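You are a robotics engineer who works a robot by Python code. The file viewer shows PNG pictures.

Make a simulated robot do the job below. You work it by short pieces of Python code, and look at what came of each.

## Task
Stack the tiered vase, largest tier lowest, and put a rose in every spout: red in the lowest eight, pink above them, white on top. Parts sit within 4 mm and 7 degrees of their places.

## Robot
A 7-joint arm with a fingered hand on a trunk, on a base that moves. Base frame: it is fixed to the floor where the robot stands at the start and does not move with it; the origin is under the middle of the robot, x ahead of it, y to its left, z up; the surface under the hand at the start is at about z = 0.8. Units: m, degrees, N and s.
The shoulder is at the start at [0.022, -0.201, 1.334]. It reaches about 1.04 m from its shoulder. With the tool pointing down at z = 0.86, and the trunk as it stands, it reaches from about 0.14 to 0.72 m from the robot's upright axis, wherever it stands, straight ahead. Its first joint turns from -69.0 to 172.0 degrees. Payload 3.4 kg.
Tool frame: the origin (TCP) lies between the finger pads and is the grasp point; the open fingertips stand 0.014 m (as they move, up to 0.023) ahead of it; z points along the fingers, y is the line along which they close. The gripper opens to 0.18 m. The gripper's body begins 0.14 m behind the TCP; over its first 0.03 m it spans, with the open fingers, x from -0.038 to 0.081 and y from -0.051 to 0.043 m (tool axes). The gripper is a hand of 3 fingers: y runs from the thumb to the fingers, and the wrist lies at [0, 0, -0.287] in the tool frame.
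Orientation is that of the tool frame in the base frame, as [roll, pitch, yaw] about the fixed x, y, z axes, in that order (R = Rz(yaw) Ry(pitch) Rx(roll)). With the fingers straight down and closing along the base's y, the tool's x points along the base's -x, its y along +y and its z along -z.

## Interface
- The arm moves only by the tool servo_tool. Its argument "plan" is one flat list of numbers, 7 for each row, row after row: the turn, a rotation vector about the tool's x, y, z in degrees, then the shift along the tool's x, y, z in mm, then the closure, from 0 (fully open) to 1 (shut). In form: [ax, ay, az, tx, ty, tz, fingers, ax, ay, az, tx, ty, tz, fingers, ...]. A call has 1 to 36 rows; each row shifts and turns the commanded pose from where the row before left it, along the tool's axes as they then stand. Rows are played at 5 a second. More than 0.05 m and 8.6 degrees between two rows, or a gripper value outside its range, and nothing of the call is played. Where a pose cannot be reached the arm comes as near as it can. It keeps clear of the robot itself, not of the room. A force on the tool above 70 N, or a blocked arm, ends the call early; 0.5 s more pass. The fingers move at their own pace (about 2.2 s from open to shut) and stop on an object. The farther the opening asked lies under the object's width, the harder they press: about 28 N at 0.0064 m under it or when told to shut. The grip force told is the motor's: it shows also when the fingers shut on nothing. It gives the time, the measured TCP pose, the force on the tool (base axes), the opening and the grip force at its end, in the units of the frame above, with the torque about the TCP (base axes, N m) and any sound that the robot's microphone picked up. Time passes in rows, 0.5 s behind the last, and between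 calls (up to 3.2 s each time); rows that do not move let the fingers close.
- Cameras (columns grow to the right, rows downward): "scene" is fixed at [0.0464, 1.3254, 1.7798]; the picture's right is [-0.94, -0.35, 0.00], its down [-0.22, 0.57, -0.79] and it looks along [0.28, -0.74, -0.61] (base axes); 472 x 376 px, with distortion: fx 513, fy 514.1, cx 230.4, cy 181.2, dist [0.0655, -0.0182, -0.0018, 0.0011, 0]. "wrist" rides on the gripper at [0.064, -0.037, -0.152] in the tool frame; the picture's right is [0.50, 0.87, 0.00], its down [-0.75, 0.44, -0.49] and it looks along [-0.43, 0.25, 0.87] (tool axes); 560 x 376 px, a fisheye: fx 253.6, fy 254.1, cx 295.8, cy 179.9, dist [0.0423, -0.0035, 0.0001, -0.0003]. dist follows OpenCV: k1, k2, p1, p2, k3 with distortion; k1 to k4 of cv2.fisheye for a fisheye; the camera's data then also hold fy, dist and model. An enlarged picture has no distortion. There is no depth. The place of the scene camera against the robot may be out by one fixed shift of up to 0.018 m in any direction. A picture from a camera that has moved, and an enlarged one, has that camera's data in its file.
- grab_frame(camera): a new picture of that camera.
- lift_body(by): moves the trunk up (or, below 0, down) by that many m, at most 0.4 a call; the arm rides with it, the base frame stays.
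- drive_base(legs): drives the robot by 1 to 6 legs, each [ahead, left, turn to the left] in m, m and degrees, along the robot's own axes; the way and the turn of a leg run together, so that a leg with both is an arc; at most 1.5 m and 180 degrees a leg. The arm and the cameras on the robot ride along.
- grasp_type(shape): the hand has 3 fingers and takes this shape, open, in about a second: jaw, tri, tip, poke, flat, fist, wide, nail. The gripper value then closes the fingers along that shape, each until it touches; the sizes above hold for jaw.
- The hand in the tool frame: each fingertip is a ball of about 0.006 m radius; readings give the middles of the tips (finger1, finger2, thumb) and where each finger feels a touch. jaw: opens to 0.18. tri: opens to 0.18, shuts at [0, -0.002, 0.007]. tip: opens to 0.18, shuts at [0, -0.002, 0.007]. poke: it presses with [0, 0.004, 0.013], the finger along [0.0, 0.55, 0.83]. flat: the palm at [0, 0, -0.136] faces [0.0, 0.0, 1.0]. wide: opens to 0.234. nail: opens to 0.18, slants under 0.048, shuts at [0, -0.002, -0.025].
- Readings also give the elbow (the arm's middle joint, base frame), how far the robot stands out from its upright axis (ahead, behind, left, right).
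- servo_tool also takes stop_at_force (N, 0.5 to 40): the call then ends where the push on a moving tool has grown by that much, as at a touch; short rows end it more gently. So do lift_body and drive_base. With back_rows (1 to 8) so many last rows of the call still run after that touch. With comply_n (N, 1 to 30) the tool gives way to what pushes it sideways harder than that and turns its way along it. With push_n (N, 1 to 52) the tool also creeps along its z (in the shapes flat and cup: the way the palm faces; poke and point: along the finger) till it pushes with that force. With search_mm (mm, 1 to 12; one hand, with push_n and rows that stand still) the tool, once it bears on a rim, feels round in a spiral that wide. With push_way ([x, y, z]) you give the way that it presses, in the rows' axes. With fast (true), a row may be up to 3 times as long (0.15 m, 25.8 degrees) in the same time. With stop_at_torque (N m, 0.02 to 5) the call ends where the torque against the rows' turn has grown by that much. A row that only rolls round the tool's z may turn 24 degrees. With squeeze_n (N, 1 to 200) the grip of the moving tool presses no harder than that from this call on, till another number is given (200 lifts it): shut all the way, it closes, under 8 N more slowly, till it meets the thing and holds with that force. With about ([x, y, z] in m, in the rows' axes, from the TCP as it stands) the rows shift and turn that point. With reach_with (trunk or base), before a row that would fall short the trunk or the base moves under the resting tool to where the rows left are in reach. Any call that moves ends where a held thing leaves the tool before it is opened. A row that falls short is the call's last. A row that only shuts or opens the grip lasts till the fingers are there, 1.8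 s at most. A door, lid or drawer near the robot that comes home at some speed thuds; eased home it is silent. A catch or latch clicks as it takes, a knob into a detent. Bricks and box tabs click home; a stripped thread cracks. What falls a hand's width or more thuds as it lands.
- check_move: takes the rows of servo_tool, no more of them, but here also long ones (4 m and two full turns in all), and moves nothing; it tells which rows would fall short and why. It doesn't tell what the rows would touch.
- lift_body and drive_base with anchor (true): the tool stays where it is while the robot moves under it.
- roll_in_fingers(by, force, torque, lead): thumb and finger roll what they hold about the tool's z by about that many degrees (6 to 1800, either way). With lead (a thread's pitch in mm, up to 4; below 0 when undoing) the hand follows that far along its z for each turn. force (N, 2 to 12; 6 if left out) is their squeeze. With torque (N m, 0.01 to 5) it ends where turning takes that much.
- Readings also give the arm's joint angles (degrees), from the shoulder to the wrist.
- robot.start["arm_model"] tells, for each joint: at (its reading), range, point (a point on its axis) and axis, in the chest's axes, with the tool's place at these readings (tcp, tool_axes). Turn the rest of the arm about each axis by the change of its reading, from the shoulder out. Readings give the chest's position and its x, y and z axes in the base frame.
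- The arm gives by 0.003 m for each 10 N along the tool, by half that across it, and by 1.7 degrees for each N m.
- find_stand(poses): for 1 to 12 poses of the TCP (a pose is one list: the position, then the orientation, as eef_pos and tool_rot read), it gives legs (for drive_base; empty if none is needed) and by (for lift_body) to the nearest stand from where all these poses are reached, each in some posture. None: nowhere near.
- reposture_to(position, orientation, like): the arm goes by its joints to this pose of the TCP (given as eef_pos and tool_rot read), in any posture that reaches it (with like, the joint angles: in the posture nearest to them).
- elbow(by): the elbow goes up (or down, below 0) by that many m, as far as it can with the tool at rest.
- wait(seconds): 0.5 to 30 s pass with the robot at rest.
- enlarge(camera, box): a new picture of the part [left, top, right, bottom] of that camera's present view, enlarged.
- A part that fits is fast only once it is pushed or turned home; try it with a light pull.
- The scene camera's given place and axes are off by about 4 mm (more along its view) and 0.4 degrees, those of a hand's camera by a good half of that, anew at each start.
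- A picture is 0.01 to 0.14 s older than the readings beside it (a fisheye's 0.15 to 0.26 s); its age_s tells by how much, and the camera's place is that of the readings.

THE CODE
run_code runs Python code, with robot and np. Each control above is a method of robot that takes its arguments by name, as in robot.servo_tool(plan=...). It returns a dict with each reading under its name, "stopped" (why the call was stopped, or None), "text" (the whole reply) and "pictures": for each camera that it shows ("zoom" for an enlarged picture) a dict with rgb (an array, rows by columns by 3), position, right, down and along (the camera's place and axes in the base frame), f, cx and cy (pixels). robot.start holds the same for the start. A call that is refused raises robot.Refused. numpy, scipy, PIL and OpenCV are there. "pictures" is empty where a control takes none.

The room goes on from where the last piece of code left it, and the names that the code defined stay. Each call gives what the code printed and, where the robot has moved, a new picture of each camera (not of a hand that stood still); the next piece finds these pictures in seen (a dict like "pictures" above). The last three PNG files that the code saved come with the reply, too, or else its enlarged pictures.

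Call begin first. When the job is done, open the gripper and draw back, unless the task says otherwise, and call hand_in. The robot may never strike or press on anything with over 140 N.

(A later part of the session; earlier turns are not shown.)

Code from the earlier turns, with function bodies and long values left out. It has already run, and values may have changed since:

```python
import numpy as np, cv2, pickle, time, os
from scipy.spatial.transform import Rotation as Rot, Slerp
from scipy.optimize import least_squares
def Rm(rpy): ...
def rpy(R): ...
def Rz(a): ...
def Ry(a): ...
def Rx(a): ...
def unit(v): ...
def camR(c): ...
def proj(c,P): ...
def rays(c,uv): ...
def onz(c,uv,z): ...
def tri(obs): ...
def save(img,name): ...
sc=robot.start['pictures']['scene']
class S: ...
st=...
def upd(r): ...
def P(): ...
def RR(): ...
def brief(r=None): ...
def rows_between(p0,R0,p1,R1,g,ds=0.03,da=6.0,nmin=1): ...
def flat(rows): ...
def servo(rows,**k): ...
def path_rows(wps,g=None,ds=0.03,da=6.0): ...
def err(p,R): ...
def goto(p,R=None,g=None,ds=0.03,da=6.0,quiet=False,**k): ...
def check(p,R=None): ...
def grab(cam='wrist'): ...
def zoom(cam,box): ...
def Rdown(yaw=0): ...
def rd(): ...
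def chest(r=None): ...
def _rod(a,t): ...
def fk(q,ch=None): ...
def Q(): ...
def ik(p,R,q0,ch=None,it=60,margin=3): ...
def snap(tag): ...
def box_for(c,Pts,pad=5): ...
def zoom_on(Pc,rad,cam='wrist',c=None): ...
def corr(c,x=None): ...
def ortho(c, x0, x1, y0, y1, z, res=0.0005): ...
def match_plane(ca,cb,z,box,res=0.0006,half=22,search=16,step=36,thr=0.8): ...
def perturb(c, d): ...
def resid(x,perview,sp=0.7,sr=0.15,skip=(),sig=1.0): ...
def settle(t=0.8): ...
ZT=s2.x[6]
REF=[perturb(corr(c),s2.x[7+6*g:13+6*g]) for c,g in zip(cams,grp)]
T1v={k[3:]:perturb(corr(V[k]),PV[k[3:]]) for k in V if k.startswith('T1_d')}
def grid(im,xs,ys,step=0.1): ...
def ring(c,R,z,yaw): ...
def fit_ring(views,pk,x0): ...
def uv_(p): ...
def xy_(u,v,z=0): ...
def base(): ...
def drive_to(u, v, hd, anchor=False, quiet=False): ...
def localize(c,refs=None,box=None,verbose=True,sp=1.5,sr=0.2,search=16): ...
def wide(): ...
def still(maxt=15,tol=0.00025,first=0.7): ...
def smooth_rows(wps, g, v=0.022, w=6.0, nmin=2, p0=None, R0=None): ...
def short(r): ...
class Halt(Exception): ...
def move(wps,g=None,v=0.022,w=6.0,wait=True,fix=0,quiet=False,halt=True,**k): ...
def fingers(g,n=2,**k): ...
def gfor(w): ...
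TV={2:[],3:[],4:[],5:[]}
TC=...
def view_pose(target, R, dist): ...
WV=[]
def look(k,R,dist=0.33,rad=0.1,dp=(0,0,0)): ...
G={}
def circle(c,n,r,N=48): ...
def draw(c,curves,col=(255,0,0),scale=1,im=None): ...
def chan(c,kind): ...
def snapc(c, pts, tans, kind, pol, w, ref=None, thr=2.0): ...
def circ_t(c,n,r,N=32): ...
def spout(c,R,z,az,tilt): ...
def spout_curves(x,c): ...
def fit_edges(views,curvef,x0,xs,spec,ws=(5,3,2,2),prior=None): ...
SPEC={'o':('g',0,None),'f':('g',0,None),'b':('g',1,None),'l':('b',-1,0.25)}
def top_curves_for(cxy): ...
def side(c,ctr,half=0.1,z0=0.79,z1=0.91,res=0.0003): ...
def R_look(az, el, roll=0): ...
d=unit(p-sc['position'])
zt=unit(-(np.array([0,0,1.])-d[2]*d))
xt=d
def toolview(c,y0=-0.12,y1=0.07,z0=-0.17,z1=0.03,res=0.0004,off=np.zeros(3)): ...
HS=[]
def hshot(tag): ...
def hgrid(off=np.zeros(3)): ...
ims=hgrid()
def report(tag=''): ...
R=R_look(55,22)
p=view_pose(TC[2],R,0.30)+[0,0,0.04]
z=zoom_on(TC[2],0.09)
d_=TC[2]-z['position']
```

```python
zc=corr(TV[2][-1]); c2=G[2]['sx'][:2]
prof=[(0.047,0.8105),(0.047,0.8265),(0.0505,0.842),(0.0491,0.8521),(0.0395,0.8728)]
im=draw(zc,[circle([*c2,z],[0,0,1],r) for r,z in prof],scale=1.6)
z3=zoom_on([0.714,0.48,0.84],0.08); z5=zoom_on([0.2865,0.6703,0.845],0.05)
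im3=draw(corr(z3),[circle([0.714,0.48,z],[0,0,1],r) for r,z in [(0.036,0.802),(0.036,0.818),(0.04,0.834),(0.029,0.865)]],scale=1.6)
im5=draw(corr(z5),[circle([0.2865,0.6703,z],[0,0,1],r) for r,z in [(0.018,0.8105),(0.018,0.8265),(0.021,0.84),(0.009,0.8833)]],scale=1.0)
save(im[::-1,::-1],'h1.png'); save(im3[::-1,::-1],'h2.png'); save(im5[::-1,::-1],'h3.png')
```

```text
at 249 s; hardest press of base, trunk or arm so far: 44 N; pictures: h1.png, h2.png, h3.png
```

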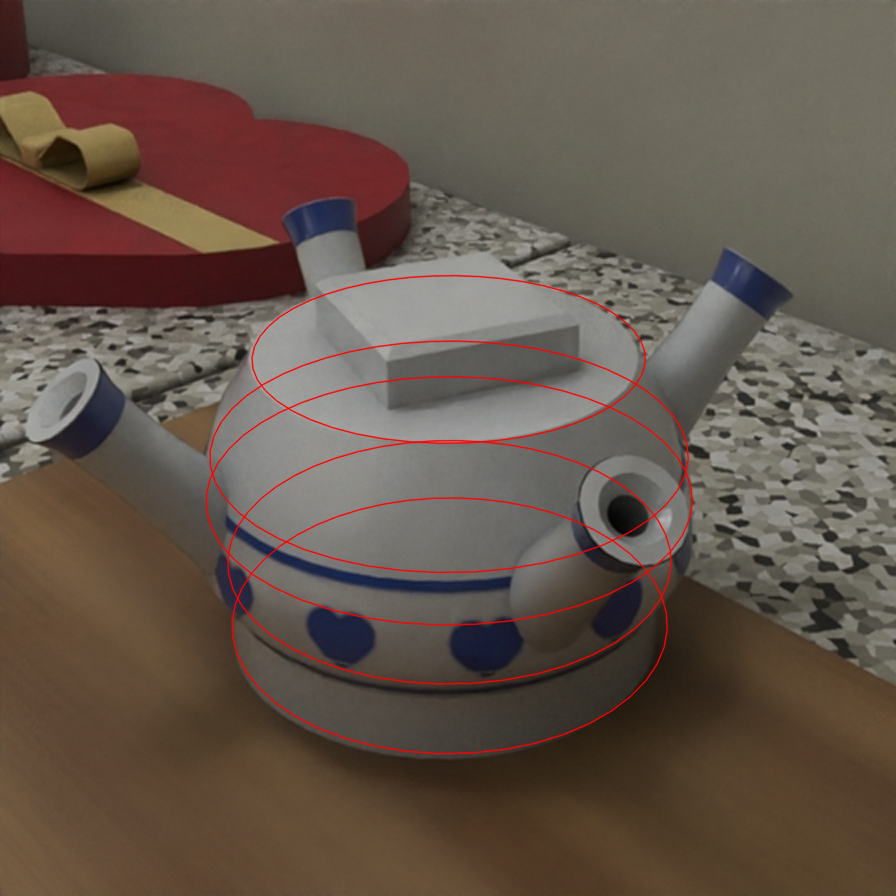

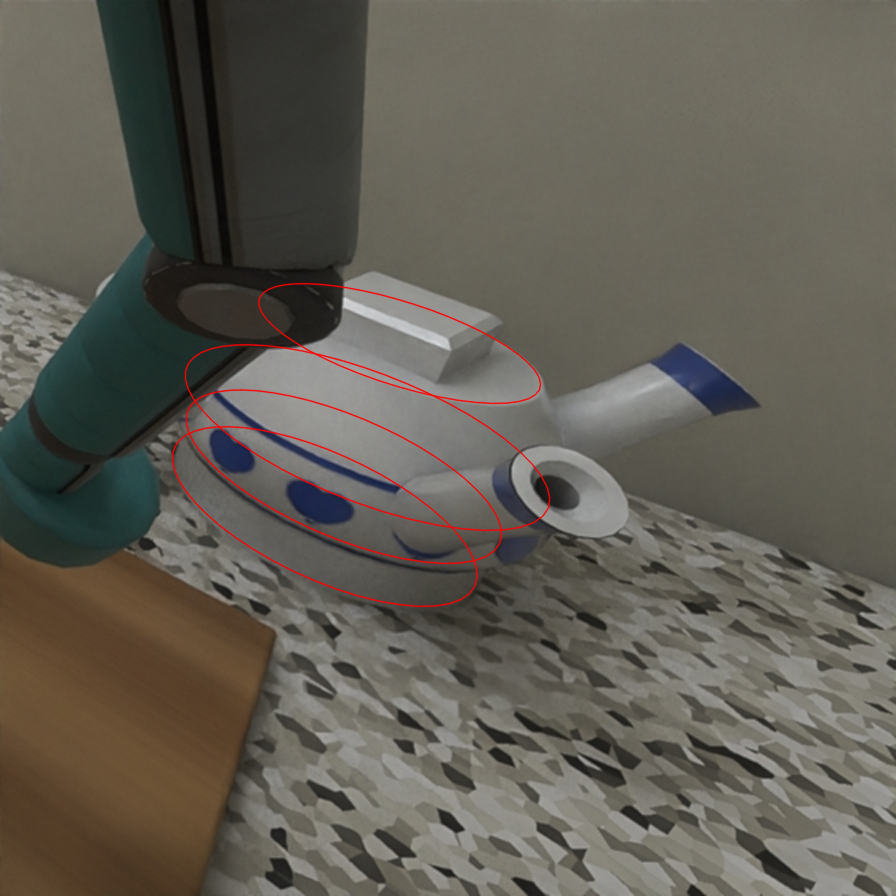

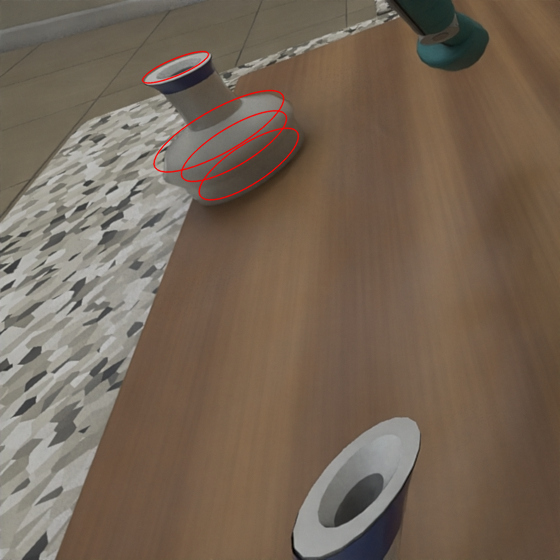

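```python
def azv(a): return np.array([np.cos(np.radians(a)),np.sin(np.radians(a)),0])
yaw2=33.7; c2=np.array([0.5658,0.6821,0.0]); Rg=Rdown(yaw2)
pg=c2+0.004*azv(yaw2-90)+[0,0,0.842]
move([(P()+[0,0,0.06],RR())],wait=False,quiet=True)
move((pg+[0,0,0.11],Rg),g=0.1,fix=2)
move((pg+[0,0,0.05],Rg),v=0.01,fix=1,stop_at_force=5)
move((pg,Rg),v=0.006,fix=2,stop_at_force=5)
a=zoom_on(TC[2],0.11); b=zoom_on(TC[2]+[0.02,-0.01,0.01],0.12,cam='scene')
save(a['rgb'],'h1.png'); save(b['rgb'],'h2.png')
```

```text
err [ 1.6 -0.1  0.1] [-0. -0.  0.] t 258.8 p [0.5664, 0.6789, 0.9519] rot [180.0, 0.0, -146.3] F [-0.16, 0.05, 0.35] w 0.1624 gf 0.0 q [78, 75, -86, 70, 89, -81, -31] elb(0.51 0.26 1.30)  
err [-0.3  1.7 -0.1] [-0. -0.  0.] t 265.2 p [0.5683, 0.6771, 0.8921] rot [180.0, 0.0, -146.3] F [-0.01, 0.1, -0.11] w 0.1624 gf 0.0 q [72, 72, -86, 66, 90, -75, -33] elb(0.51 0.27 1.28)  
err [ 0.1 -0.1  0.3] [-0. -0.  0.] t 273.6 p [0.5679, 0.6789, 0.8417] rot [180.0, 0.0, -146.3] F [-0.06, 0.0, 0.26] w 0.1624 gf 0.0 q [67, 69, -86, 60, 92, -70, -35] elb(0.49 0.28 1.26)
at 274 s; hardest press of base, trunk or arm so far: 44 N; pictures: scene, wrist, h1.png, h2.png
```

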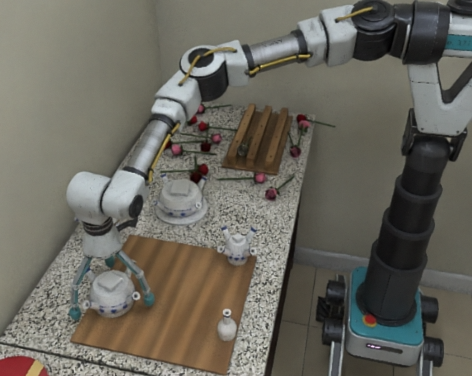

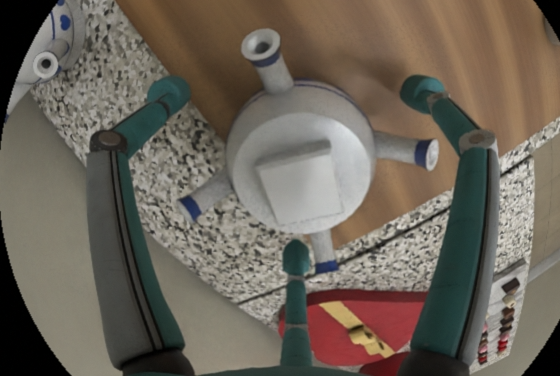

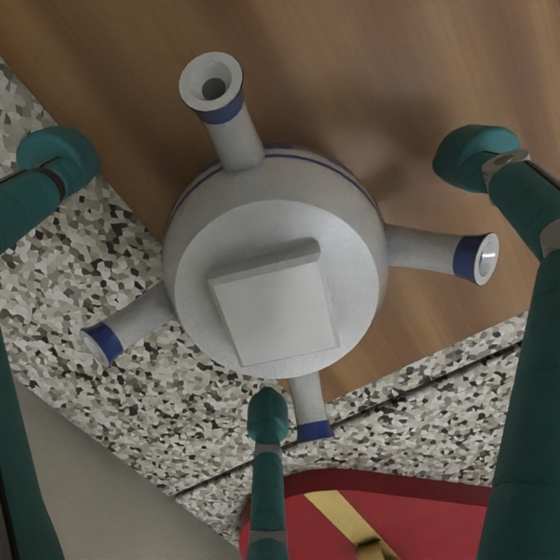

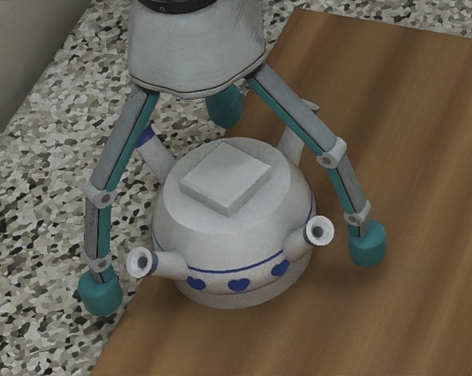

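```python
SH={1:dict(R=0.0873,zr=0.0684,rt=0.0508,H=0.064,rb=0.0607,zb=0.0411,belly=0.062),
    2:dict(R=0.0756,zr=0.0684,rt=0.0392,H=0.0635,rb=0.0497,zb=0.0405,belly=0.0505),
    3:dict(R=0.0657,zr=0.0684,rt=0.029,H=0.0635,rb=0.0390,zb=0.0400,belly=0.040),
    4:dict(R=0.0564,zr=0.0684,rt=0.020,H=0.0635,rb=0.0300,zb=0.0405,belly=0.031)}
TILT=39.0
def pose_R(x): return Rot.from_rotvec(np.radians([x[3],x[4],0])).as_matrix()@Rz(x[5])
def tier_curves(k,free=False):
    def f(x,c):
        s=dict(SH[k])
        if free: s.update(R=x[6],rt=x[7],H=x[8],rb=x[9],zb=x[10])
        R=pose_R(x); o=np.array(x[:3]); out=[]; n=R[:,2]
        p=o+n*s['H']; out.append(('t',0,*circ_t(p,n,s['rt'],64),p))
        p=o+n*s['zb']; out.append(('bl',0,*circ_t(p,n,s['rb'],96),p+n*0.03))
        for j in range(4):
            p,a=spout((0,0),s['R'],s['zr'],90*j,TILT); p=o+R@p; a=R@a; fv=unit(np.array(c['position'])-p)@a
            if fv>0.25: out.append(('o',j,*circ_t(p,a,0.0091),p))
            if fv>0.45: out.append(('f',j,*circ_t(p,a,0.0061),p))
            if fv<0.85: out.append(('l',j,*circ_t(p-a*0.0078,a,0.0079),p))
        return out
    return f
def fit_tier(k,views,x0,free=False,ws=(8,6,4,3,2,2),tilt=0.5,sp=2e-3):
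    s=SH[k]; x0=list(x0)+([s['R'],s['rt'],s['H'],s['rb'],s['zb']] if free else [])
    x,res,n=fit_edges(views,tier_curves(k,free),x0,[sp]*3+[tilt,tilt,1.5]+([1e-3]*5 if free else []),SPEC,ws=ws)
    print('tier',k,x.round(4).tolist(),'res %.2f'%res,n); return x
def show_tier(k,x,c,scale=1.5): return draw(c,[p for _,_,p,_,_ in tier_curves(k,len(x)>6)(x,c)],scale=scale)
ac=corr(a)
x=fit_tier(2,[ac],[0.5658,0.6821,0.810,0,0,78.7],free=True,tilt=0.01); im0=show_tier(2,x,ac)
x2=fit_tier(2,[ac]+[corr(c) for c in TV[2]],[0.5658,0.6821,0.810,0,0,78.7],free=True,tilt=0.01)
fingers(0.3); report()
r=servo([[0,0,0,0,0,0,g] for g in (0.33,0.36,0.38,0.40,0.42,0.44,0.46,0.48,0.5,0.52,0.55,0.6,1.0,1.0)],squeeze_n=15); still(); print(st.r['text'])
a2=corr(zoom_on(TC[2],0.11)); b=zoom_on(TC[2]+[0.02,-0.01,0.01],0.12,cam='scene')
save(im0,'h1.png'); save(a2['rgb'],'h2.png'); save(b['rgb'],'h3.png')
```

```text
tier 2 [0.5666, 0.6812, 0.8091, 0.0023, -0.0047, 78.5387, 0.0757, 0.0391, 0.0639, 0.0489, 0.0397] res 0.24 238
tier 2 [0.5658, 0.6824, 0.8103, 0.129, 0.0421, 78.6877, 0.0757, 0.039, 0.0638, 0.0485, 0.0396] res 0.69 1138
 t 274.8 p [0.5679, 0.679, 0.8416] rot [180.0, 0.0, -146.3] F [0.04, 0.08, -0.04] w 0.125 gf 0.0 q [67, 69, -86, 60, 92, -70, -35] elb(0.49 0.28 1.26)  
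clock: 280.1
eef_pos: [0.5679, 0.6787, 0.8421]
tool_rot: [179.9, 0.0, -146.3]
contact_force: [0.4, -1.7, 0.9]
mean force: [0.39, -1.2, 1.09]
moment: [0.06, 0.02, -0.02]
gripper_width: 0.0938
gripper_force: 15.3
shape: jaw
fingertips: [[0.0492, 0.0294, 0.0072], [-0.0491, 0.0282, 0.0072], [0.0003, -0.0505, 0.007]]
touch: [[0.0465, 0.0273, 0.0081], [-0.0452, 0.0267, 0.0083], [0.0003, -0.0471, 0.0077]]
joint angles: [66.7, 68.8, -86.3, 60.4, 91.5, -69.6, -34.7]
elbow: [0.4544, 0.3418, 1.2584]
trunk travel left (down, up): [-0.43, 0.112]
robot x, y, heading: [-0.0608, 0.0918, 97.8]
stands out: [0.57, 0.287, 0.261, 0.759]
chest position: [-0.0539, 0.0976, 1.3247]
chest axes: [[-0.1371, 0.9905, -0.0097], [-0.9905, -0.137, 0.0066], [0.0052, 0.0105, 0.9999]]
hardest press of base, trunk or arm so far: 44 N
at 280 s; hardest press of base, trunk or arm so far: 44 N; pictures: scene, wrist, h1.png, h2.png, h3.png
```

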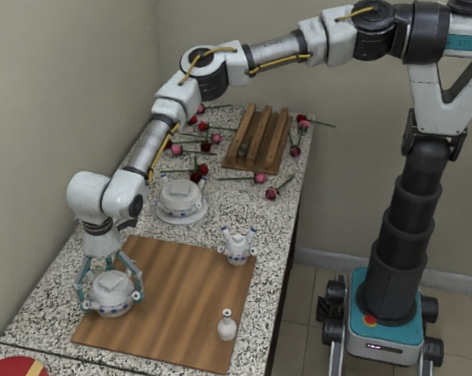

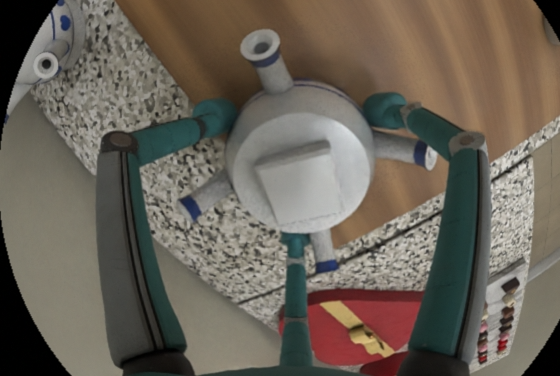

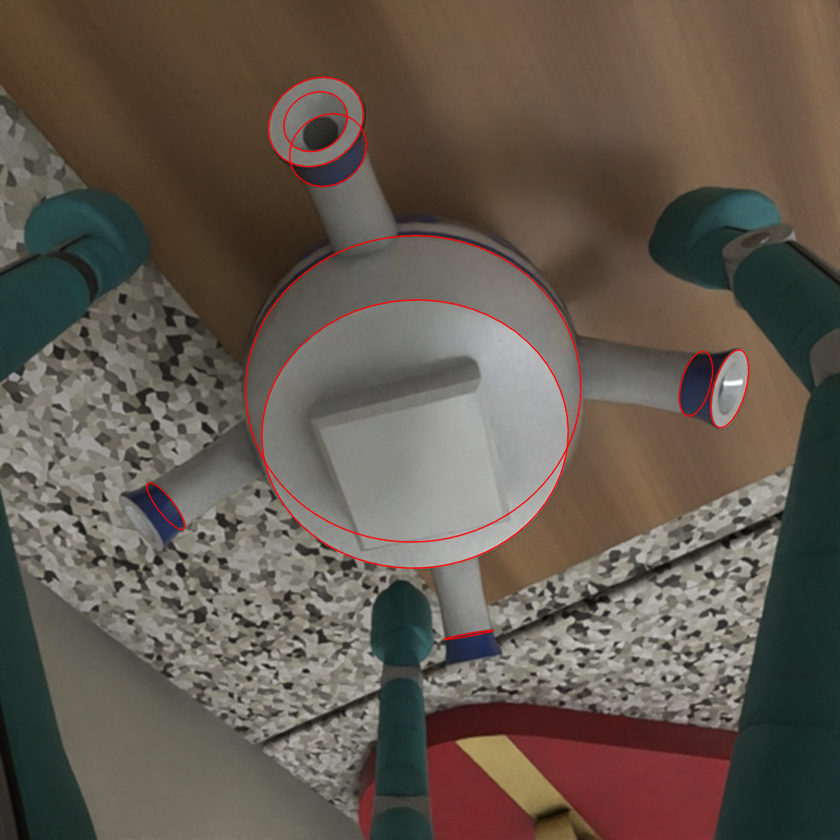

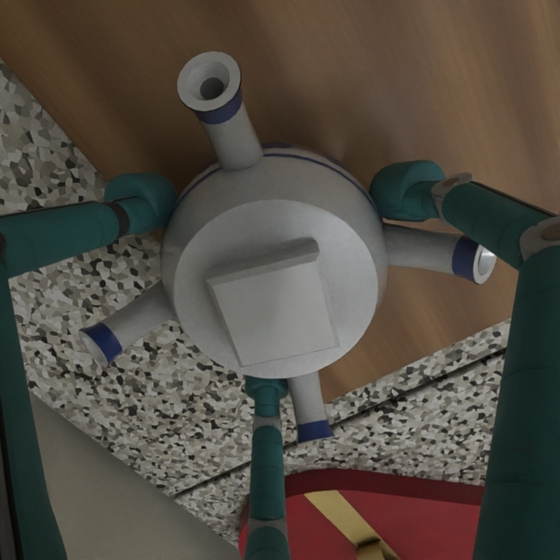

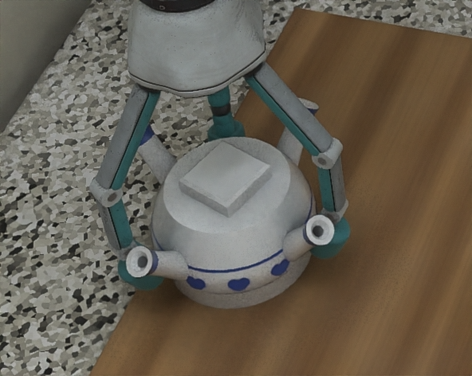

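```python
SH[2].update(R=0.0757,rt=0.0391,H=0.0638,rb=0.0488,zb=0.0396)
x=fit_tier(2,[a2],[0.5666,0.6812,0.8091,0,0,78.6])
def inhand(x,c): return c['R'].T@(np.array(x[:3])-c['tcp']), c['R'].T@pose_R(x)
def world_x(ih,p=None,R=None):
    p=P() if p is None else p; R=RR() if R is None else R
    o=p+R@ih[0]; M=R@ih[1]; n=M[:,2]; rv=np.cross([0,0,1],n); rv=rv/max(np.linalg.norm(rv),1e-12)*np.arcsin(np.linalg.norm(rv))
    M2=Rot.from_rotvec(rv).as_matrix().T@M
    return np.r_[o,np.degrees(rv[:2]),np.degrees(np.arctan2(M2[1,0],M2[0,0]))]
IH=inhand(x,a2); print(IH[0])
move((P()+[0,0,0.02],Rg),v=0.005)
move((P()+[0,0,0.10],Rg),v=0.012)
c=corr(zoom_on(world_x(IH)[:3]+[0,0,0.04],0.105)); print(world_x(IH)); x=fit_tier(2,[c],world_x(IH)); IH=inhand(x,c); print(IH[0]); print(st.r['touch'],st.r['moment'])
save(show_tier(2,x,c),'h1.png')
```

```text
tier 2 [0.5668, 0.6808, 0.8092, -0.0521, -0.0818, 78.6749] res 0.25 224
[-0.0003  0.0023  0.0329]
err [ 0.1 -0.6  2. ] [-0. -0.  0.] t 283.2 p [0.5678, 0.6793, 0.8601] rot [180.0, 0.0, -146.3] F [0.08, 0.3, -4.3] w 0.0937 gf 15.0 q [70, 70, -89, 63, 92, -71, -34] elb(0.50 0.28 1.27)  ['touch: [[0.0463, 0.0273, 0.0082], [-0.0456, 0.0272, 0.0081], [-0.0003, -0.0464, 0.0075]]']
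err [-0.8  1.1 -2.4] [0.1 0.1 0. ] t 287.2 p [0.5686, 0.6782, 0.9625] rot [-179.9, 0.0, -146.3] F [0.01, -0.61, -3.63] w 0.0935 gf 14.8 q [78, 75, -84, 70, 89, -83, -31] elb(0.51 0.26 1.30)  ['touch: [[0.0458, 0.0272, 0.0078], [-0.0447, 0.0268, 0.0078], [0.0006, -0.0468, 0.0068]]']
[ 0.5676  0.6802  0.9296 -0.2185 -0.1927 78.675 ]
tier 2 [0.5674, 0.6813, 0.927, -0.4307, 0.0399, 78.6175] res 0.25 220
[-0.0007  0.0033  0.0355]
[[0.0458, 0.0272, 0.0078], [-0.0447, 0.0268, 0.0078], [0.0006, -0.0468, 0.0068]] [-0.01, 0.01, 0.02]
at 287 s; hardest press of base, trunk or arm so far: 44 N; pictures: scene, wrist, h1.png
```

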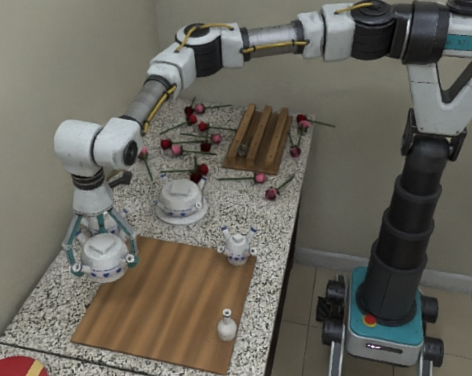

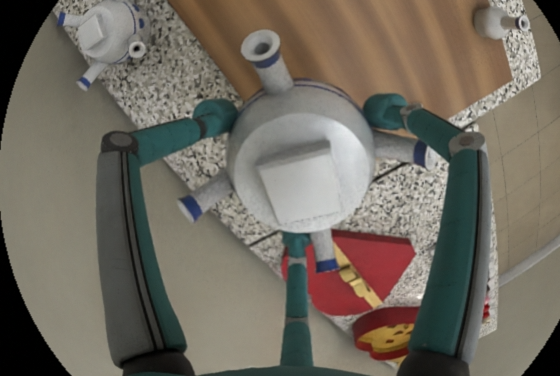

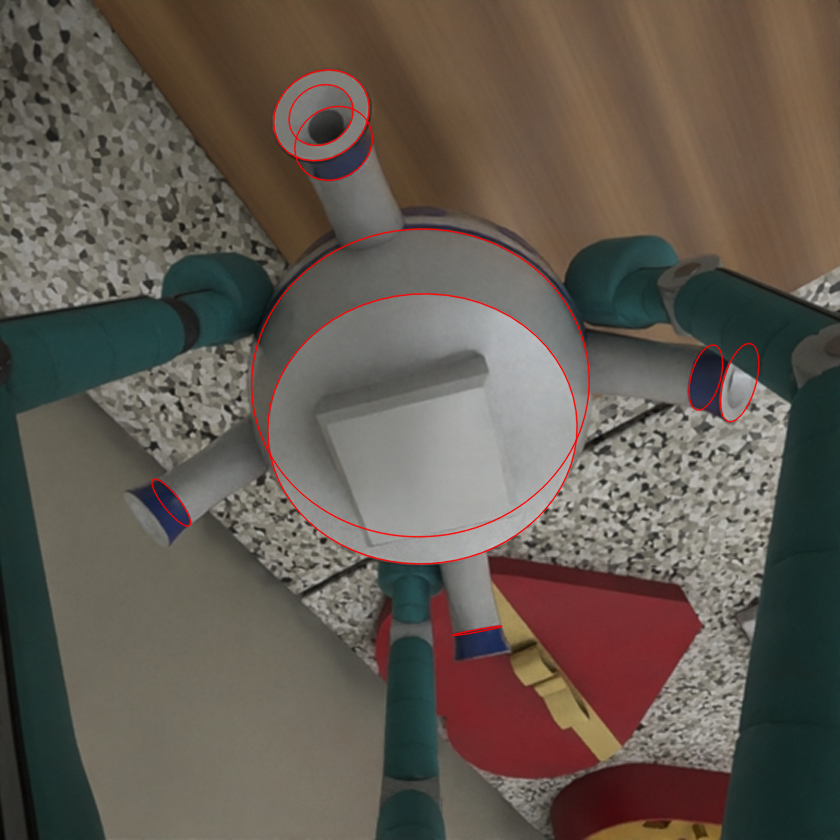

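```python
X1=np.array([0.5635,0.3131,0.8021,0,0,59.73])
def tool_for(ih,x):
    R=pose_R(x)@ih[1].T; return np.array(x[:3])-R@ih[0],R
fingers(1.0,squeeze_n=25); report()
tg=np.array([X1[0],X1[1],0.93,0,0,104.7]); move(tool_for(IH,tg),v=0.015,w=3,fix=0)
tg[2]=0.892; move(tool_for(IH,tg),v=0.006,fix=2,stop_at_force=5)
c=corr(zoom_on(world_x(IH)[:3]+[0,0,0.025],0.125)); print(world_x(IH)); x=fit_tier(2,[c],world_x(IH)); IH=inhand(x,c); print(IH[0])
im=show_tier(2,x,c); im=draw(c,[p for n,_,p,_,_ in tier_curves(1)(X1,c) if n in 'ofl'],col=(0,255,0),scale=1.5,im=im); save(im,'h1.png')
b=zoom_on([0.583,0.304,0.9],0.12,cam='scene'); save(b['rgb'],'h2.png')
```

```text
t 287.9 p [0.5686, 0.6782, 0.9625] rot [-179.9, 0.0, -146.3] F [0.33, -0.05, -4.24] w 0.0919 gf 24.3 q [78, 75, -84, 70, 89, -83, -31] elb(0.51 0.26 1.30)  ['touch: [[0.0458, 0.0276, 0.0083], [-0.0449, 0.0271, 0.0078], [-0.0001, -0.0461, 0.0068]]']
err [ 0.7 -1.2  0.9] [-0.1  0.   0.3] t 295.9 p [0.5653, 0.3118, 0.9645] rot [179.7, 0.4, -120.5] F [0.24, 0.01, -3.67] w 0.092 gf 24.9 q [73, 130, -96, 125, 88, -68, -56] elb(0.47 -0.08 1.39)  ['touch: [[0.0457, 0.0265, 0.0077], [-0.0457, 0.0275, 0.0074], [-0.0003, -0.0469, 0.0074]]']
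err [-0.8  1.3 -1.5] [-0.3 -0.3  0.3] t 303.8 p [0.5668, 0.3093, 0.9289] rot [179.3, 0.4, -120.5] F [-0.04, -0.41, -4.09] w 0.0923 gf 24.8 q [74, 128, -102, 124, 84, -63, -56] elb(0.48 -0.08 1.38)  ['touch: [[0.0457, 0.0261, 0.0076], [-0.0439, 0.0259, 0.0082], [-0.0006, -0.0464, 0.0067]]']
[  0.5641   0.312    0.8935   0.3455   0.3348 104.421 ]
tier 2 [0.5646, 0.3109, 0.8935, 0.6573, 0.2035, 104.7093] res 0.25 215
[-0.      0.0023  0.0355]
at 304 s; hardest press of base, trunk or arm so far: 44 N; pictures: scene, wrist, h1.png, h2.png
```

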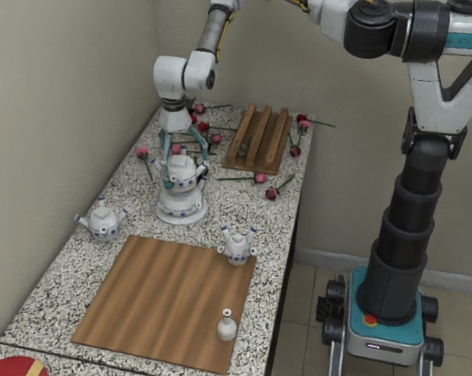

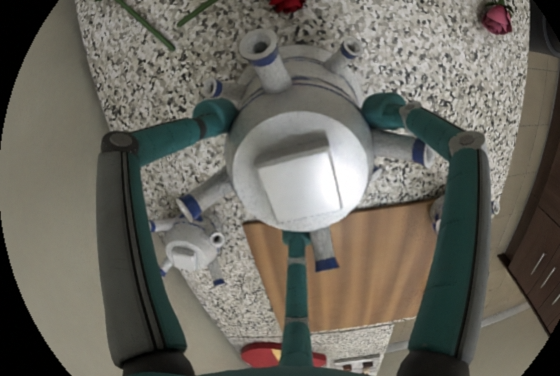

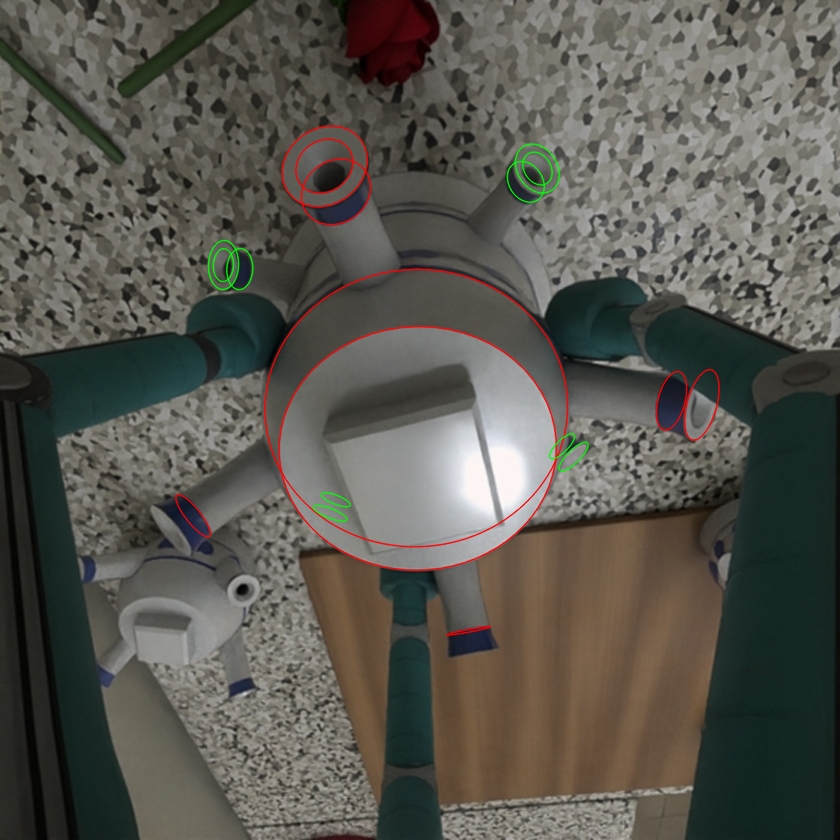

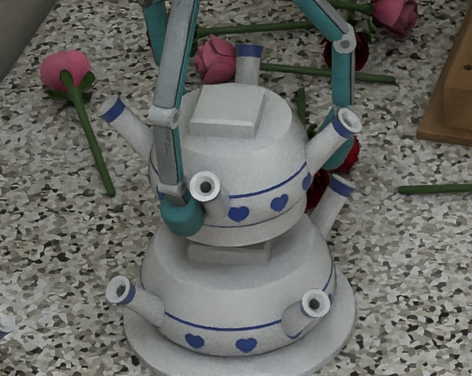

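```python
tg[2]=0.886
pt,Rt=tool_for(IH,tg)
for i in range(4):
    e0=err(pt,Rt); p0=P(); R0=RR()
    servo(smooth_rows([(pt,Rt)],1.0,0.004,2)[0]); p1=P(); still()
    print('asked',e0[0].round(1),e0[1].round(2),'got at end',((p1-p0)*1000).round(1),'settled',((P()-p0)*1000).round(1),np.degrees(Rot.from_matrix(RR()@R0.T).as_rotvec()).round(2),Q())
print(world_x(IH))
```

```text
asked [-1.2  2.6 -7.4] [-0.66 -0.2  -0.01] got at end [-1.8  2.  -6.9] settled [-0.5  2.5 -7.1] [-0.6  -0.23  0.1 ] [  73.7  127.2 -102.2  123.5   84.   -62.9  -54.9]
asked [-0.7  0.1 -0.3] [-0.06  0.02 -0.11] got at end [-2.7  0.6 -1.9] settled [-2.8  0.6 -2. ] [0. 0. 0.] [  73.7  127.1 -102.2  123.6   83.9  -62.9  -54.7]
asked [ 2.1 -0.5  1.7] [-0.06  0.02 -0.11] got at end [ 2.8 -1.6  1.3] settled [ 2.9 -1.6  1.3] [-0.41 -0.11 -0.1 ] [  73.4  126.9 -101.9  123.3   84.1  -63.4  -54.8]
asked [-0.8  1.1  0.4] [ 0.35  0.13 -0.01] got at end [-1.6  0.8  0.6] settled [-1.7  0.8  0.6] [ 0.46  0.19 -0.2 ] [  73.6  127.2 -101.9  123.4   84.3  -63.   -55.1]
[  0.5626   0.3129   0.8862   0.1098   0.0615 104.5077]
at 312 s; hardest press of base, trunk or arm so far: 44 N; pictures: scene, wrist
```

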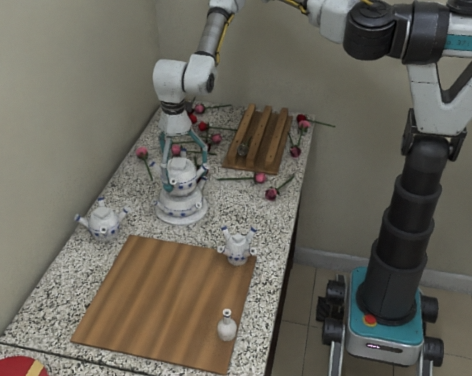

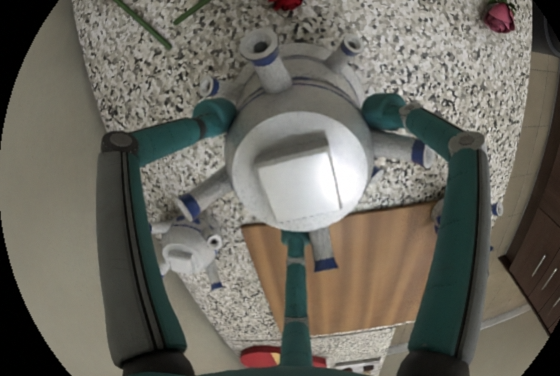

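```python
lib6=r'''
MB=(0.15,0.92,-0.37,0.86); MRES=0.0005
if 'MOS' not in globals():
    MOS=dict(xs=np.arange(MB[1],MB[0],-MRES),ys=np.arange(MB[3],MB[2],-MRES)); MOS['S']=np.zeros((len(MOS['xs']),len(MOS['ys'])),np.float32); MOS['W']=MOS['S'].copy()
def footprint(c,maxd=0.75):
    h,w=c['rgb'].shape[:2]; g=np.array([(x,y) for x in np.linspace(0,w,25) for y in np.linspace(0,h,25)])
    d=rays(c,g); ok=d[:,2]<-0.25
    if not ok.any(): return None
    W=onz(c,g[ok],ZT); W=W[np.linalg.norm(W-c['position'],axis=1)<maxd]
    if len(W)<4: return None
    i0=int(np.clip((MB[1]-W[:,0].max())/MRES,0,len(MOS['xs']))); i1=int(np.clip((MB[1]-W[:,0].min())/MRES,0,len(MOS['xs'])))
    j0=int(np.clip((MB[3]-W[:,1].max())/MRES,0,len(MOS['ys']))); j1=int(np.clip((MB[3]-W[:,1].min())/MRES,0,len(MOS['ys'])))
    return (i0,i1,j0,j1) if i1-i0>60 and j1-j0>60 else None
def table_view(c):
    fp=footprint(c)
    if fp is None: return None
    i0,i1,j0,j1=fp; xs=MOS['xs'][i0:i1]; ys=MOS['ys'][j0:j1]; Rc=camR(c); p=np.array(c['position'])
    K=np.array([[c['f'],0,c['cx']],[0,c['f'],c['cy']],[0,0,1]])
    H=K@Rc.T@np.stack([np.array([0,-MRES,0]),np.array([-MRES,0,0]),np.array([xs[0],ys[0],ZT])-p],1)
    size=(len(ys),len(xs)); h,w=c['rgb'].shape[:2]
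    I=cv2.warpPerspective(c['rgb'],H,size,flags=cv2.INTER_CUBIC|cv2.WARP_INVERSE_MAP)
    J,Ii=np.meshgrid(np.arange(size[0],dtype=np.float32),np.arange(size[1],dtype=np.float32)); dep=H[2,0]*J+H[2,1]*Ii+H[2,2]
    m=cv2.warpPerspective(np.full((h,w),255,np.uint8),H,size,flags=cv2.INTER_NEAREST|cv2.WARP_INVERSE_MAP)>0; m&=dep>0.03
    B=cv2.GaussianBlur(I,(0,0),1.5).astype(np.int16); m&=(B.max(2)-B.min(2))<(0.22*B.max(2)+8)
    g=I.astype(np.float32).mean(2); g=(cv2.GaussianBlur(g,(0,0),1.3)-cv2.GaussianBlur(g,(0,0),6))/(cv2.GaussianBlur(g,(0,0),8)+5)
    sd=np.sqrt(cv2.GaussianBlur(g*g,(0,0),6)); m&=sd>0.05
    m=cv2.erode(m.astype(np.uint8),np.ones((7,7),np.uint8))>0
    wgt=(c['f']*MRES/np.maximum(dep,0.03))**2*np.sqrt((p[2]-ZT)/np.maximum(dep,0.03))
    return fp,g/(sd+0.02),m,np.minimum(wgt,0.8)**2
def mos_add(c):
    t=table_view(c)
    if t is None: return
    (i0,i1,j0,j1),g,m,w=t; MOS['S'][i0:i1,j0:j1]+=g*m*w; MOS['W'][i0:i1,j0:j1]+=m*w; MOS['M']=(MOS['S']/(MOS['W']+1e-6)).astype(np.float32)
def localize(c,verbose=True,sp=1.0,sr=0.15,search=14,half=16,step=28,thr=0.75):
    c=corr(c); t=table_view(c); W=[];U=[]
    if t is not None:
        (i0,i1,j0,j1),g,m,w=t; M=MOS['M']; H=half+search
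        step=max(step,int(np.sqrt(m.sum()/500)))
        for i in range(half,g.shape[0]-half-1,step):
            for j in range(half,g.shape[1]-half-1,step):
                a,b=i0+i,j0+j
                if w[i,j]<0.01 or a<H or b<H or a+H+1>M.shape[0] or b+H+1>M.shape[1] or m[i-half:i+half+1,j-half:j+half+1].mean()<0.97 or MOS['W'][a,b]==0: continue
                mm=cv2.matchTemplate(M[a-H:a+H+1,b-H:b+H+1],np.ascontiguousarray(g[i-half:i+half+1,j-half:j+half+1],np.float32),cv2.TM_CCOEFF_NORMED); k=np.unravel_index(mm.argmax(),mm.shape)
                if mm[k]<thr or min(k)==0 or max(k)==mm.shape[0]-1: continue
                di=0.5*(mm[k[0]-1,k[1]]-mm[k[0]+1,k[1]])/(mm[k[0]-1,k[1]]-2*mm[k]+mm[k[0]+1,k[1]]); dj=0.5*(mm[k[0],k[1]-1]-mm[k[0],k[1]+1])/(mm[k[0],k[1]-1]-2*mm[k]+mm[k[0],k[1]+1])
                pa=np.array([MOS['xs'][a],MOS['ys'][b],ZT]); U.append(pa); W.append(pa-np.array([k[0]-search+di,k[1]-search+dj,0])*MRES)
    if len(W)<8:
        if verbose: print('localize: too few',len(W))
        c=dict(c); c['nloc']=0; return c
    W=np.array(W); U=proj(c,np.array(U)); wgt=min(1,np.sqrt(60/len(W)))
    f=lambda d: np.r_[((proj(perturb(c,d),W)-U)*500/c['f']/0.25*wgt).ravel(),d/np.array([sp]*3+[sr]*3)]
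    s=least_squares(f,np.zeros(6),loss='soft_l1')
    if verbose: print('localize n',len(W),'d',s.x.round(2),'res px %.2f'%(np.median(np.abs(s.fun[:-6]))*0.25/wgt))
    e=perturb(c,s.x); e['d']=s.x; e['nloc']=len(W); e['tcp0']=c['tcp']; e['tcp']=c['tcp']+s.x[:3]*1e-3; e['R']=Rot.from_rotvec(np.radians(s.x[3:])).as_matrix()@c['R']
    return e
def same_pose(c,loc):
    # give the enlarged picture c the pose found for loc (taken at the same rest)
    e=dict(corr(c))
    for k in ('position','right','down','along','tcp','R'): e[k]=loc[k]
    return e
'''
open('lib6.py','w').write(lib6); exec(lib6)
t0=time.time()
for c in REF: mos_add(c)
print(time.time()-t0)
WL=[]
for w in WV:
    l=localize(w); WL.append(l)
    if l['nloc']>40: mos_add(l)
print(time.time()-t0)
save(cv2.resize(np.clip(MOS['M']*60+128,0,255).astype(np.uint8),None,fx=0.5,fy=0.5,interpolation=cv2.INTER_AREA),'h1.png')
```

```text
4.568464517593384
localize n 219 d [-1.08 -1.47 -0.34  0.02 -0.08 -0.01] res px 0.05
localize n 315 d [-1.72 -1.51  0.03  0.    0.05  0.01] res px 0.04
localize n 334 d [ 0.74 -1.97 -0.27  0.01  0.04  0.04] res px 0.04
localize n 256 d [-0.49 -0.85  0.61 -0.01 -0.   -0.05] res px 0.05
localize n 234 d [-0.03 -1.14 -1.31 -0.05  0.11 -0.06] res px 0.05
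localize n 244 d [ 0.54 -0.71  1.07 -0.03  0.   -0.02] res px 0.05
localize n 252 d [-1.25 -1.91 -0.78 -0.08 -0.03  0.04] res px 0.05
localize n 84 d [ 1.41 -1.47 -0.32  0.08 -0.01  0.01] res px 0.09
localize n 144 d [ 0.71 -1.18 -0.62  0.09  0.04 -0.03] res px 0.06
localize n 147 d [ 0.24 -1.24  1.41  0.02  0.03 -0.04] res px 0.06
localize n 334 d [ 0.29 -0.19 -0.31  0.07  0.06  0.03] res px 0.08
localize n 348 d [-0.52 -1.01 -0.27  0.07 -0.02  0.02] res px 0.06
localize n 333 d [-0.03 -1.26  0.42  0.17  0.04  0.01] res px 0.04
localize n 117 d [ 1.03 -1.06  0.72 -0.04  0.08 -0.04] res px 0.04
14.649550914764404
at 312 s; hardest press of base, trunk or arm so far: 44 N; pictures: h1.png
```

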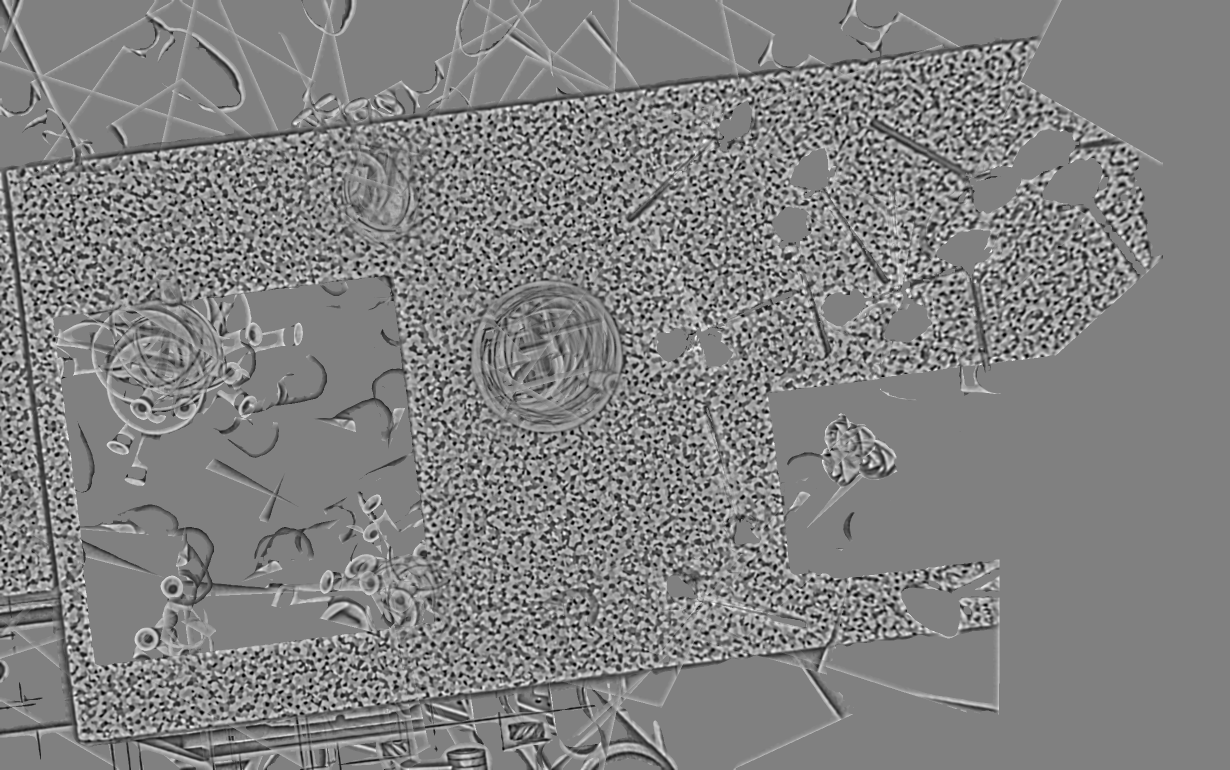

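```python
TVl={k:[same_pose(c,WL[c['w']]) for c in L] for k,L in TV.items()}; TVl[1]=list(T1v.values())
XT={}
for k,x0 in {1:X1,2:[0.5658,0.6815,0.810,0,0,78.7],3:[0.714,0.478,0.802,0,0,35.3],4:[0.3436,0.4475,0.810,0,0,61.5]}.items():
    x=fit_tier(k,TVl[k],x0,free=True,tilt=0.002); XT[k]=x[:6]; SH[k].update(R=x[6],rt=x[7],H=x[8],rb=x[9],zb=x[10])
X1=XT[1]
print(tri([(TVl[5][0],(373,292)),(TVl[5][1],(262,245)),(TVl[5][2],(176,317))]))
def see_held(k,rad=0.125):
    global IH
    l=localize(wide()); c=same_pose(zoom_on(world_x(IH)[:3]+[0,0,0.025],rad),l)
    x=fit_tier(k,[c],world_x(IH,c['tcp'],c['R'])); IH=inhand(x,c); return x,c
x,c=see_held(2); print((x[:3]-X1[:3])*1000)
```

```text
tier 1 [0.5635, 0.3131, 0.8021, 0.001, -0.0, 59.728, 0.0873, 0.0508, 0.064, 0.0607, 0.0411] res 0.25 2633
tier 2 [0.5651, 0.6804, 0.8102, 0.0024, 0.0019, 78.4594, 0.0754, 0.0389, 0.0639, 0.049, 0.0417] res 0.26 1357
tier 3 [0.7134, 0.4781, 0.8022, 0.0004, -0.0007, 34.9426, 0.0653, 0.0289, 0.0639, 0.039, 0.0416] res 0.25 837
tier 4 [0.3433, 0.4478, 0.8102, 0.0005, -0.0003, 61.1347, 0.0564, 0.0199, 0.0639, 0.03, 0.0412] res 0.49 926
(array([0.2876, 0.6692, 0.8829]), array([0.3053, 0.1579, 0.3729]))
localize n 172 d [-0.24 -0.23  0.06 -0.05  0.07  0.02] res px 0.05
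tier 2 [0.5633, 0.3126, 0.8871, 0.3489, 0.1879, 104.3124] res 0.25 220
[-0.1992 -0.5254 84.954 ]
at 312 s; hardest press of base, trunk or arm so far: 44 N; pictures: 463_zoom.png, 465_zoom.png
```

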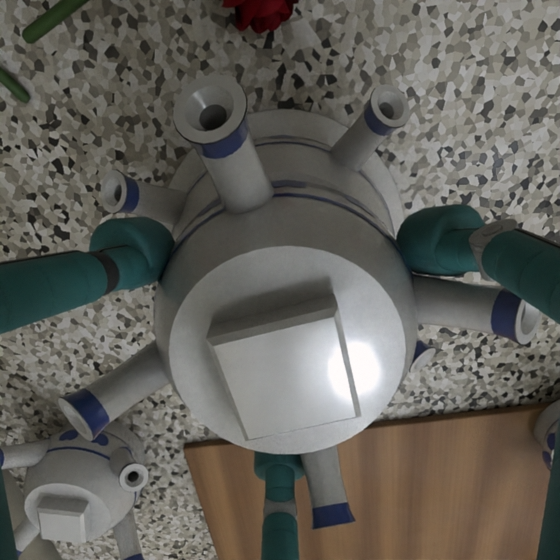

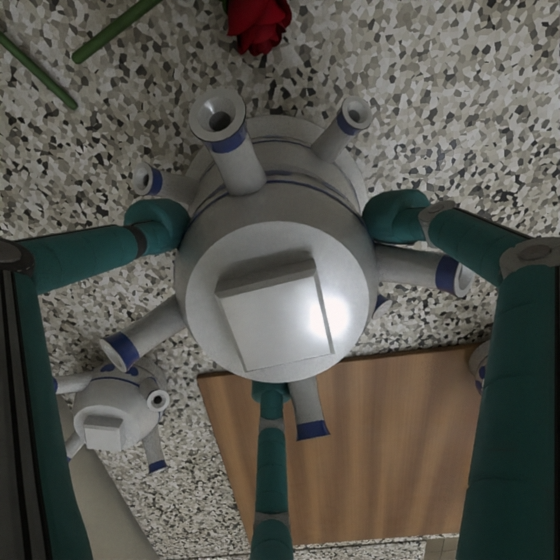

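```python
def rel(dp=(0,0,0),drot=(0,0,0),about=None,**k):
    dR=Rot.from_rotvec(np.radians(np.array(drot,float))).as_matrix(); p=P()+np.array(dp)
    if about is not None: p=p+(dR-np.eye(3))@(P()-np.array(about))
    return move((p,dR@RR()),**k)
def align(k,x,xt,dz=0):
    dR=pose_R(xt)@pose_R(x).T
    rel([xt[0]-x[0],xt[1]-x[1],dz],np.degrees(Rot.from_matrix(dR).as_rotvec()),about=x[:3],v=0.004,w=2,quiet=True)
tg=np.array([X1[0],X1[1],0.8661,0,0,X1[5]+45])
align(2,x,tg,-0.007); x,c=see_held(2); print((x[:3]-tg[:3])*1000)
rel([0,0,-(x[2]-tg[2])-0.003],v=0.002,stop_at_force=5,halt=False); still(); report()
x,c=see_held(2); print((x[:3]-tg[:3])*1000)
b=zoom_on([0.583,0.304,0.9],0.12,cam='scene'); save(b['rgb'],'h2.png')
```

```text
localize n 160 d [-0.56 -0.02 -0.04  0.09  0.03  0.08] res px 0.06
tier 2 [0.5637, 0.3139, 0.8806, -0.0005, 0.0608, 104.861] res 0.24 215
[ 0.1742  0.7328 14.4827]
!! t 318.0 p [0.5653, 0.314, 0.9006] rot [-180.0, -0.3, -120.1] F [-0.5, -0.3, -1.5] w 0.0924 gf 25.1 q [73, 125, -105, 122, 82, -60, -54] elb(0.49 -0.06 1.37) stopped in row 12: the force on the tool changed by as much as was asked; the commanded pose now lies on the row's line, as far along as the tool got ['touch: [[0.0452, 0.0262, 0.0077], [-0.0451, 0.026, 0.0078], [-0.0002, -0.0477, 0.0068]]', "stopped in row 12: the force on the tool changed by as much as was asked; the commanded pose now lies on the row's line, as far along as the tool got"]
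 t 319.2 p [0.5652, 0.3143, 0.9007] rot [-180.0, -0.3, -120.1] F [-0.25, -0.25, -2.05] w 0.0924 gf 25.2 q [73, 125, -105, 122, 82, -60, -54] elb(0.49 -0.06 1.37)  ['touch: [[0.0461, 0.0263, 0.008], [-0.044, 0.0253, 0.0085], [0.0002, -0.048, 0.0073]]']
localize n 145 d [ 0.01 -0.96  0.5   0.02  0.01  0.11] res px 0.06
tier 2 [0.5635, 0.3136, 0.8658, 0.1574, -0.0441, 104.8424] res 0.25 211
[ 0.0557  0.4499 -0.3092]
at 319 s; hardest press of base, trunk or arm so far: 44 N; pictures: scene, wrist, h2.png
```

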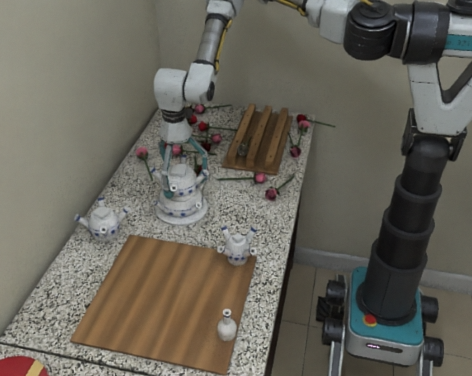

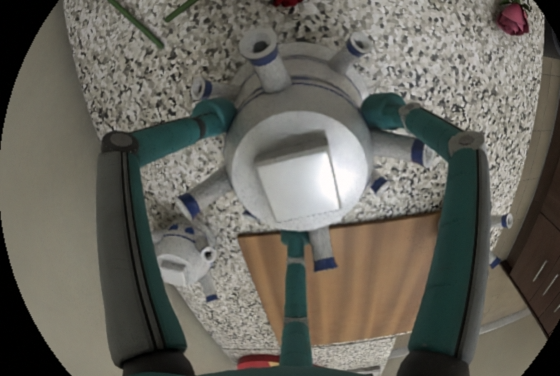

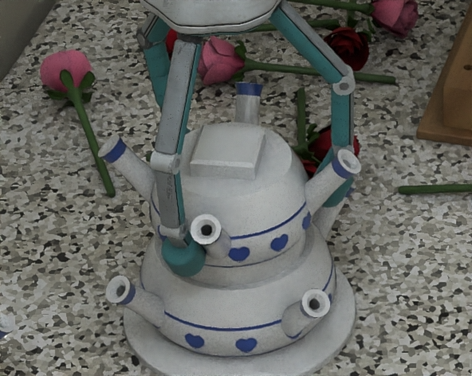

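```python
def report(tag=''):
    r=st.r; e=uv_(r['elbow'])
    extra=[l for l in r['text'].split('\n') if l.split(':')[0] not in ('clock','eef_pos','tool_rot','contact_force','mean force','moment','gripper_width','gripper_force','shape','fingertips','joint angles','elbow',"joints allow a turn about the tool's z of",'trunk travel left (down, up)','robot x, y, heading','stands out','chest position','chest axes','touch') and l!='hardest press of base, trunk or arm so far: 44 N' and l!=r['stopped']]
    print(tag,'t',r['clock'],'p',r['eef_pos'],'F',r.get('mean force',r['contact_force']),'w',r['gripper_width'],'gf',r['gripper_force'],'q',np.round(r['joint angles']).astype(int).tolist(),'elb(%.2f %.2f %.2f)'%(e[0],e[1],r['elbow'][2]),(r['stopped'] or '')[:60],extra or '','touch %d'%sum(1 for t in r['touch'] if t) if r.get('touch') else '')
servo([[0,0,0,0,0,0,g] for g in (0.5,0.46,0.42,0.36,0.3,0.22,0.14,0.14)]); still(); report()
rel([0,0,0.10],v=0.008,stop_at_force=4)
l=localize(wide()); c=same_pose(zoom_on([*X1[:2],0.91],0.12),l); XS={1:X1}; XS[2]=fit_tier(2,[c],tg)
yaw3=XT[3][5]+45-180; Rg=Rdown(yaw3); pg=np.array([*XT[3][:2],0.8021+0.025+0.007])+0.005*azv(yaw3-90); print(yaw3,uv_(pg))
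print(check(pg+[-0.05,0,0.17],Rg))
move([([0.60,0.42,1.01],Rdown(0)),(pg+[-0.06,0,0.16],Rdown(-80)),(pg+[-0.04,0,0.14],Rg)],g=0.3)
move((pg+[0,0,0.10],Rg),v=0.008,stop_at_force=4)
b=zoom_on([0.734,0.468,0.9],0.15,cam='scene'); save(b['rgb'],'h2.png')
```

```text
t 324.2 p [0.5654, 0.314, 0.9005] F [-0.14, -0.11, 0.15] w 0.1525 gf 0.0 q [73, 125, -105, 122, 83, -60, -54] elb(0.49 -0.06 1.37)   
err [0.9 1.6 1.7] [0. 0. 0.] t 330.3 p [0.5645, 0.3124, 0.9988] F [-0.06, -0.05, 0.15] w 0.1525 gf 0.0 q [72, 131, -89, 126, 92, -73, -58] elb(0.46 -0.09 1.39)   
localize n 300 d [ 0.04  0.09 -0.17  0.04  0.04  0.03] res px 0.05
tier 2 [0.5637, 0.3134, 0.8657, 0.0126, -0.0932, 104.9141] res 0.25 341
-100.05741226791974 [0.763  0.3864]
every row is in reach
fingertips at the last pose, as now bent (base frame): [[0.714, 0.544, 0.999], [0.688, 0.4, 0.998], [0.578, 0.494, 0.998]]
err [-0.6 -1.5 -1.1] [0.2 0.2 0.1] t 338.7 p [0.6691, 0.4805, 0.9752] F [-0.23, -0.06, 0.07] w 0.1238 gf 0.0 q [66, 103, -80, 88, 95, -76, 93] elb(0.53 0.08 1.35)   
err [-1.4  0.5  2.3] [-0.2 -0.2  0.2] t 343.5 p [0.7099, 0.4785, 0.9318] F [0.0, 0.05, 0.06] w 0.1238 gf 0.1 q [63, 99, -84, 77, 98, -71, 85] elb(0.53 0.11 1.34)
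at 343 s; hardest press of base, trunk or arm so far: 44 N; pictures: scene, wrist, h2.png
```

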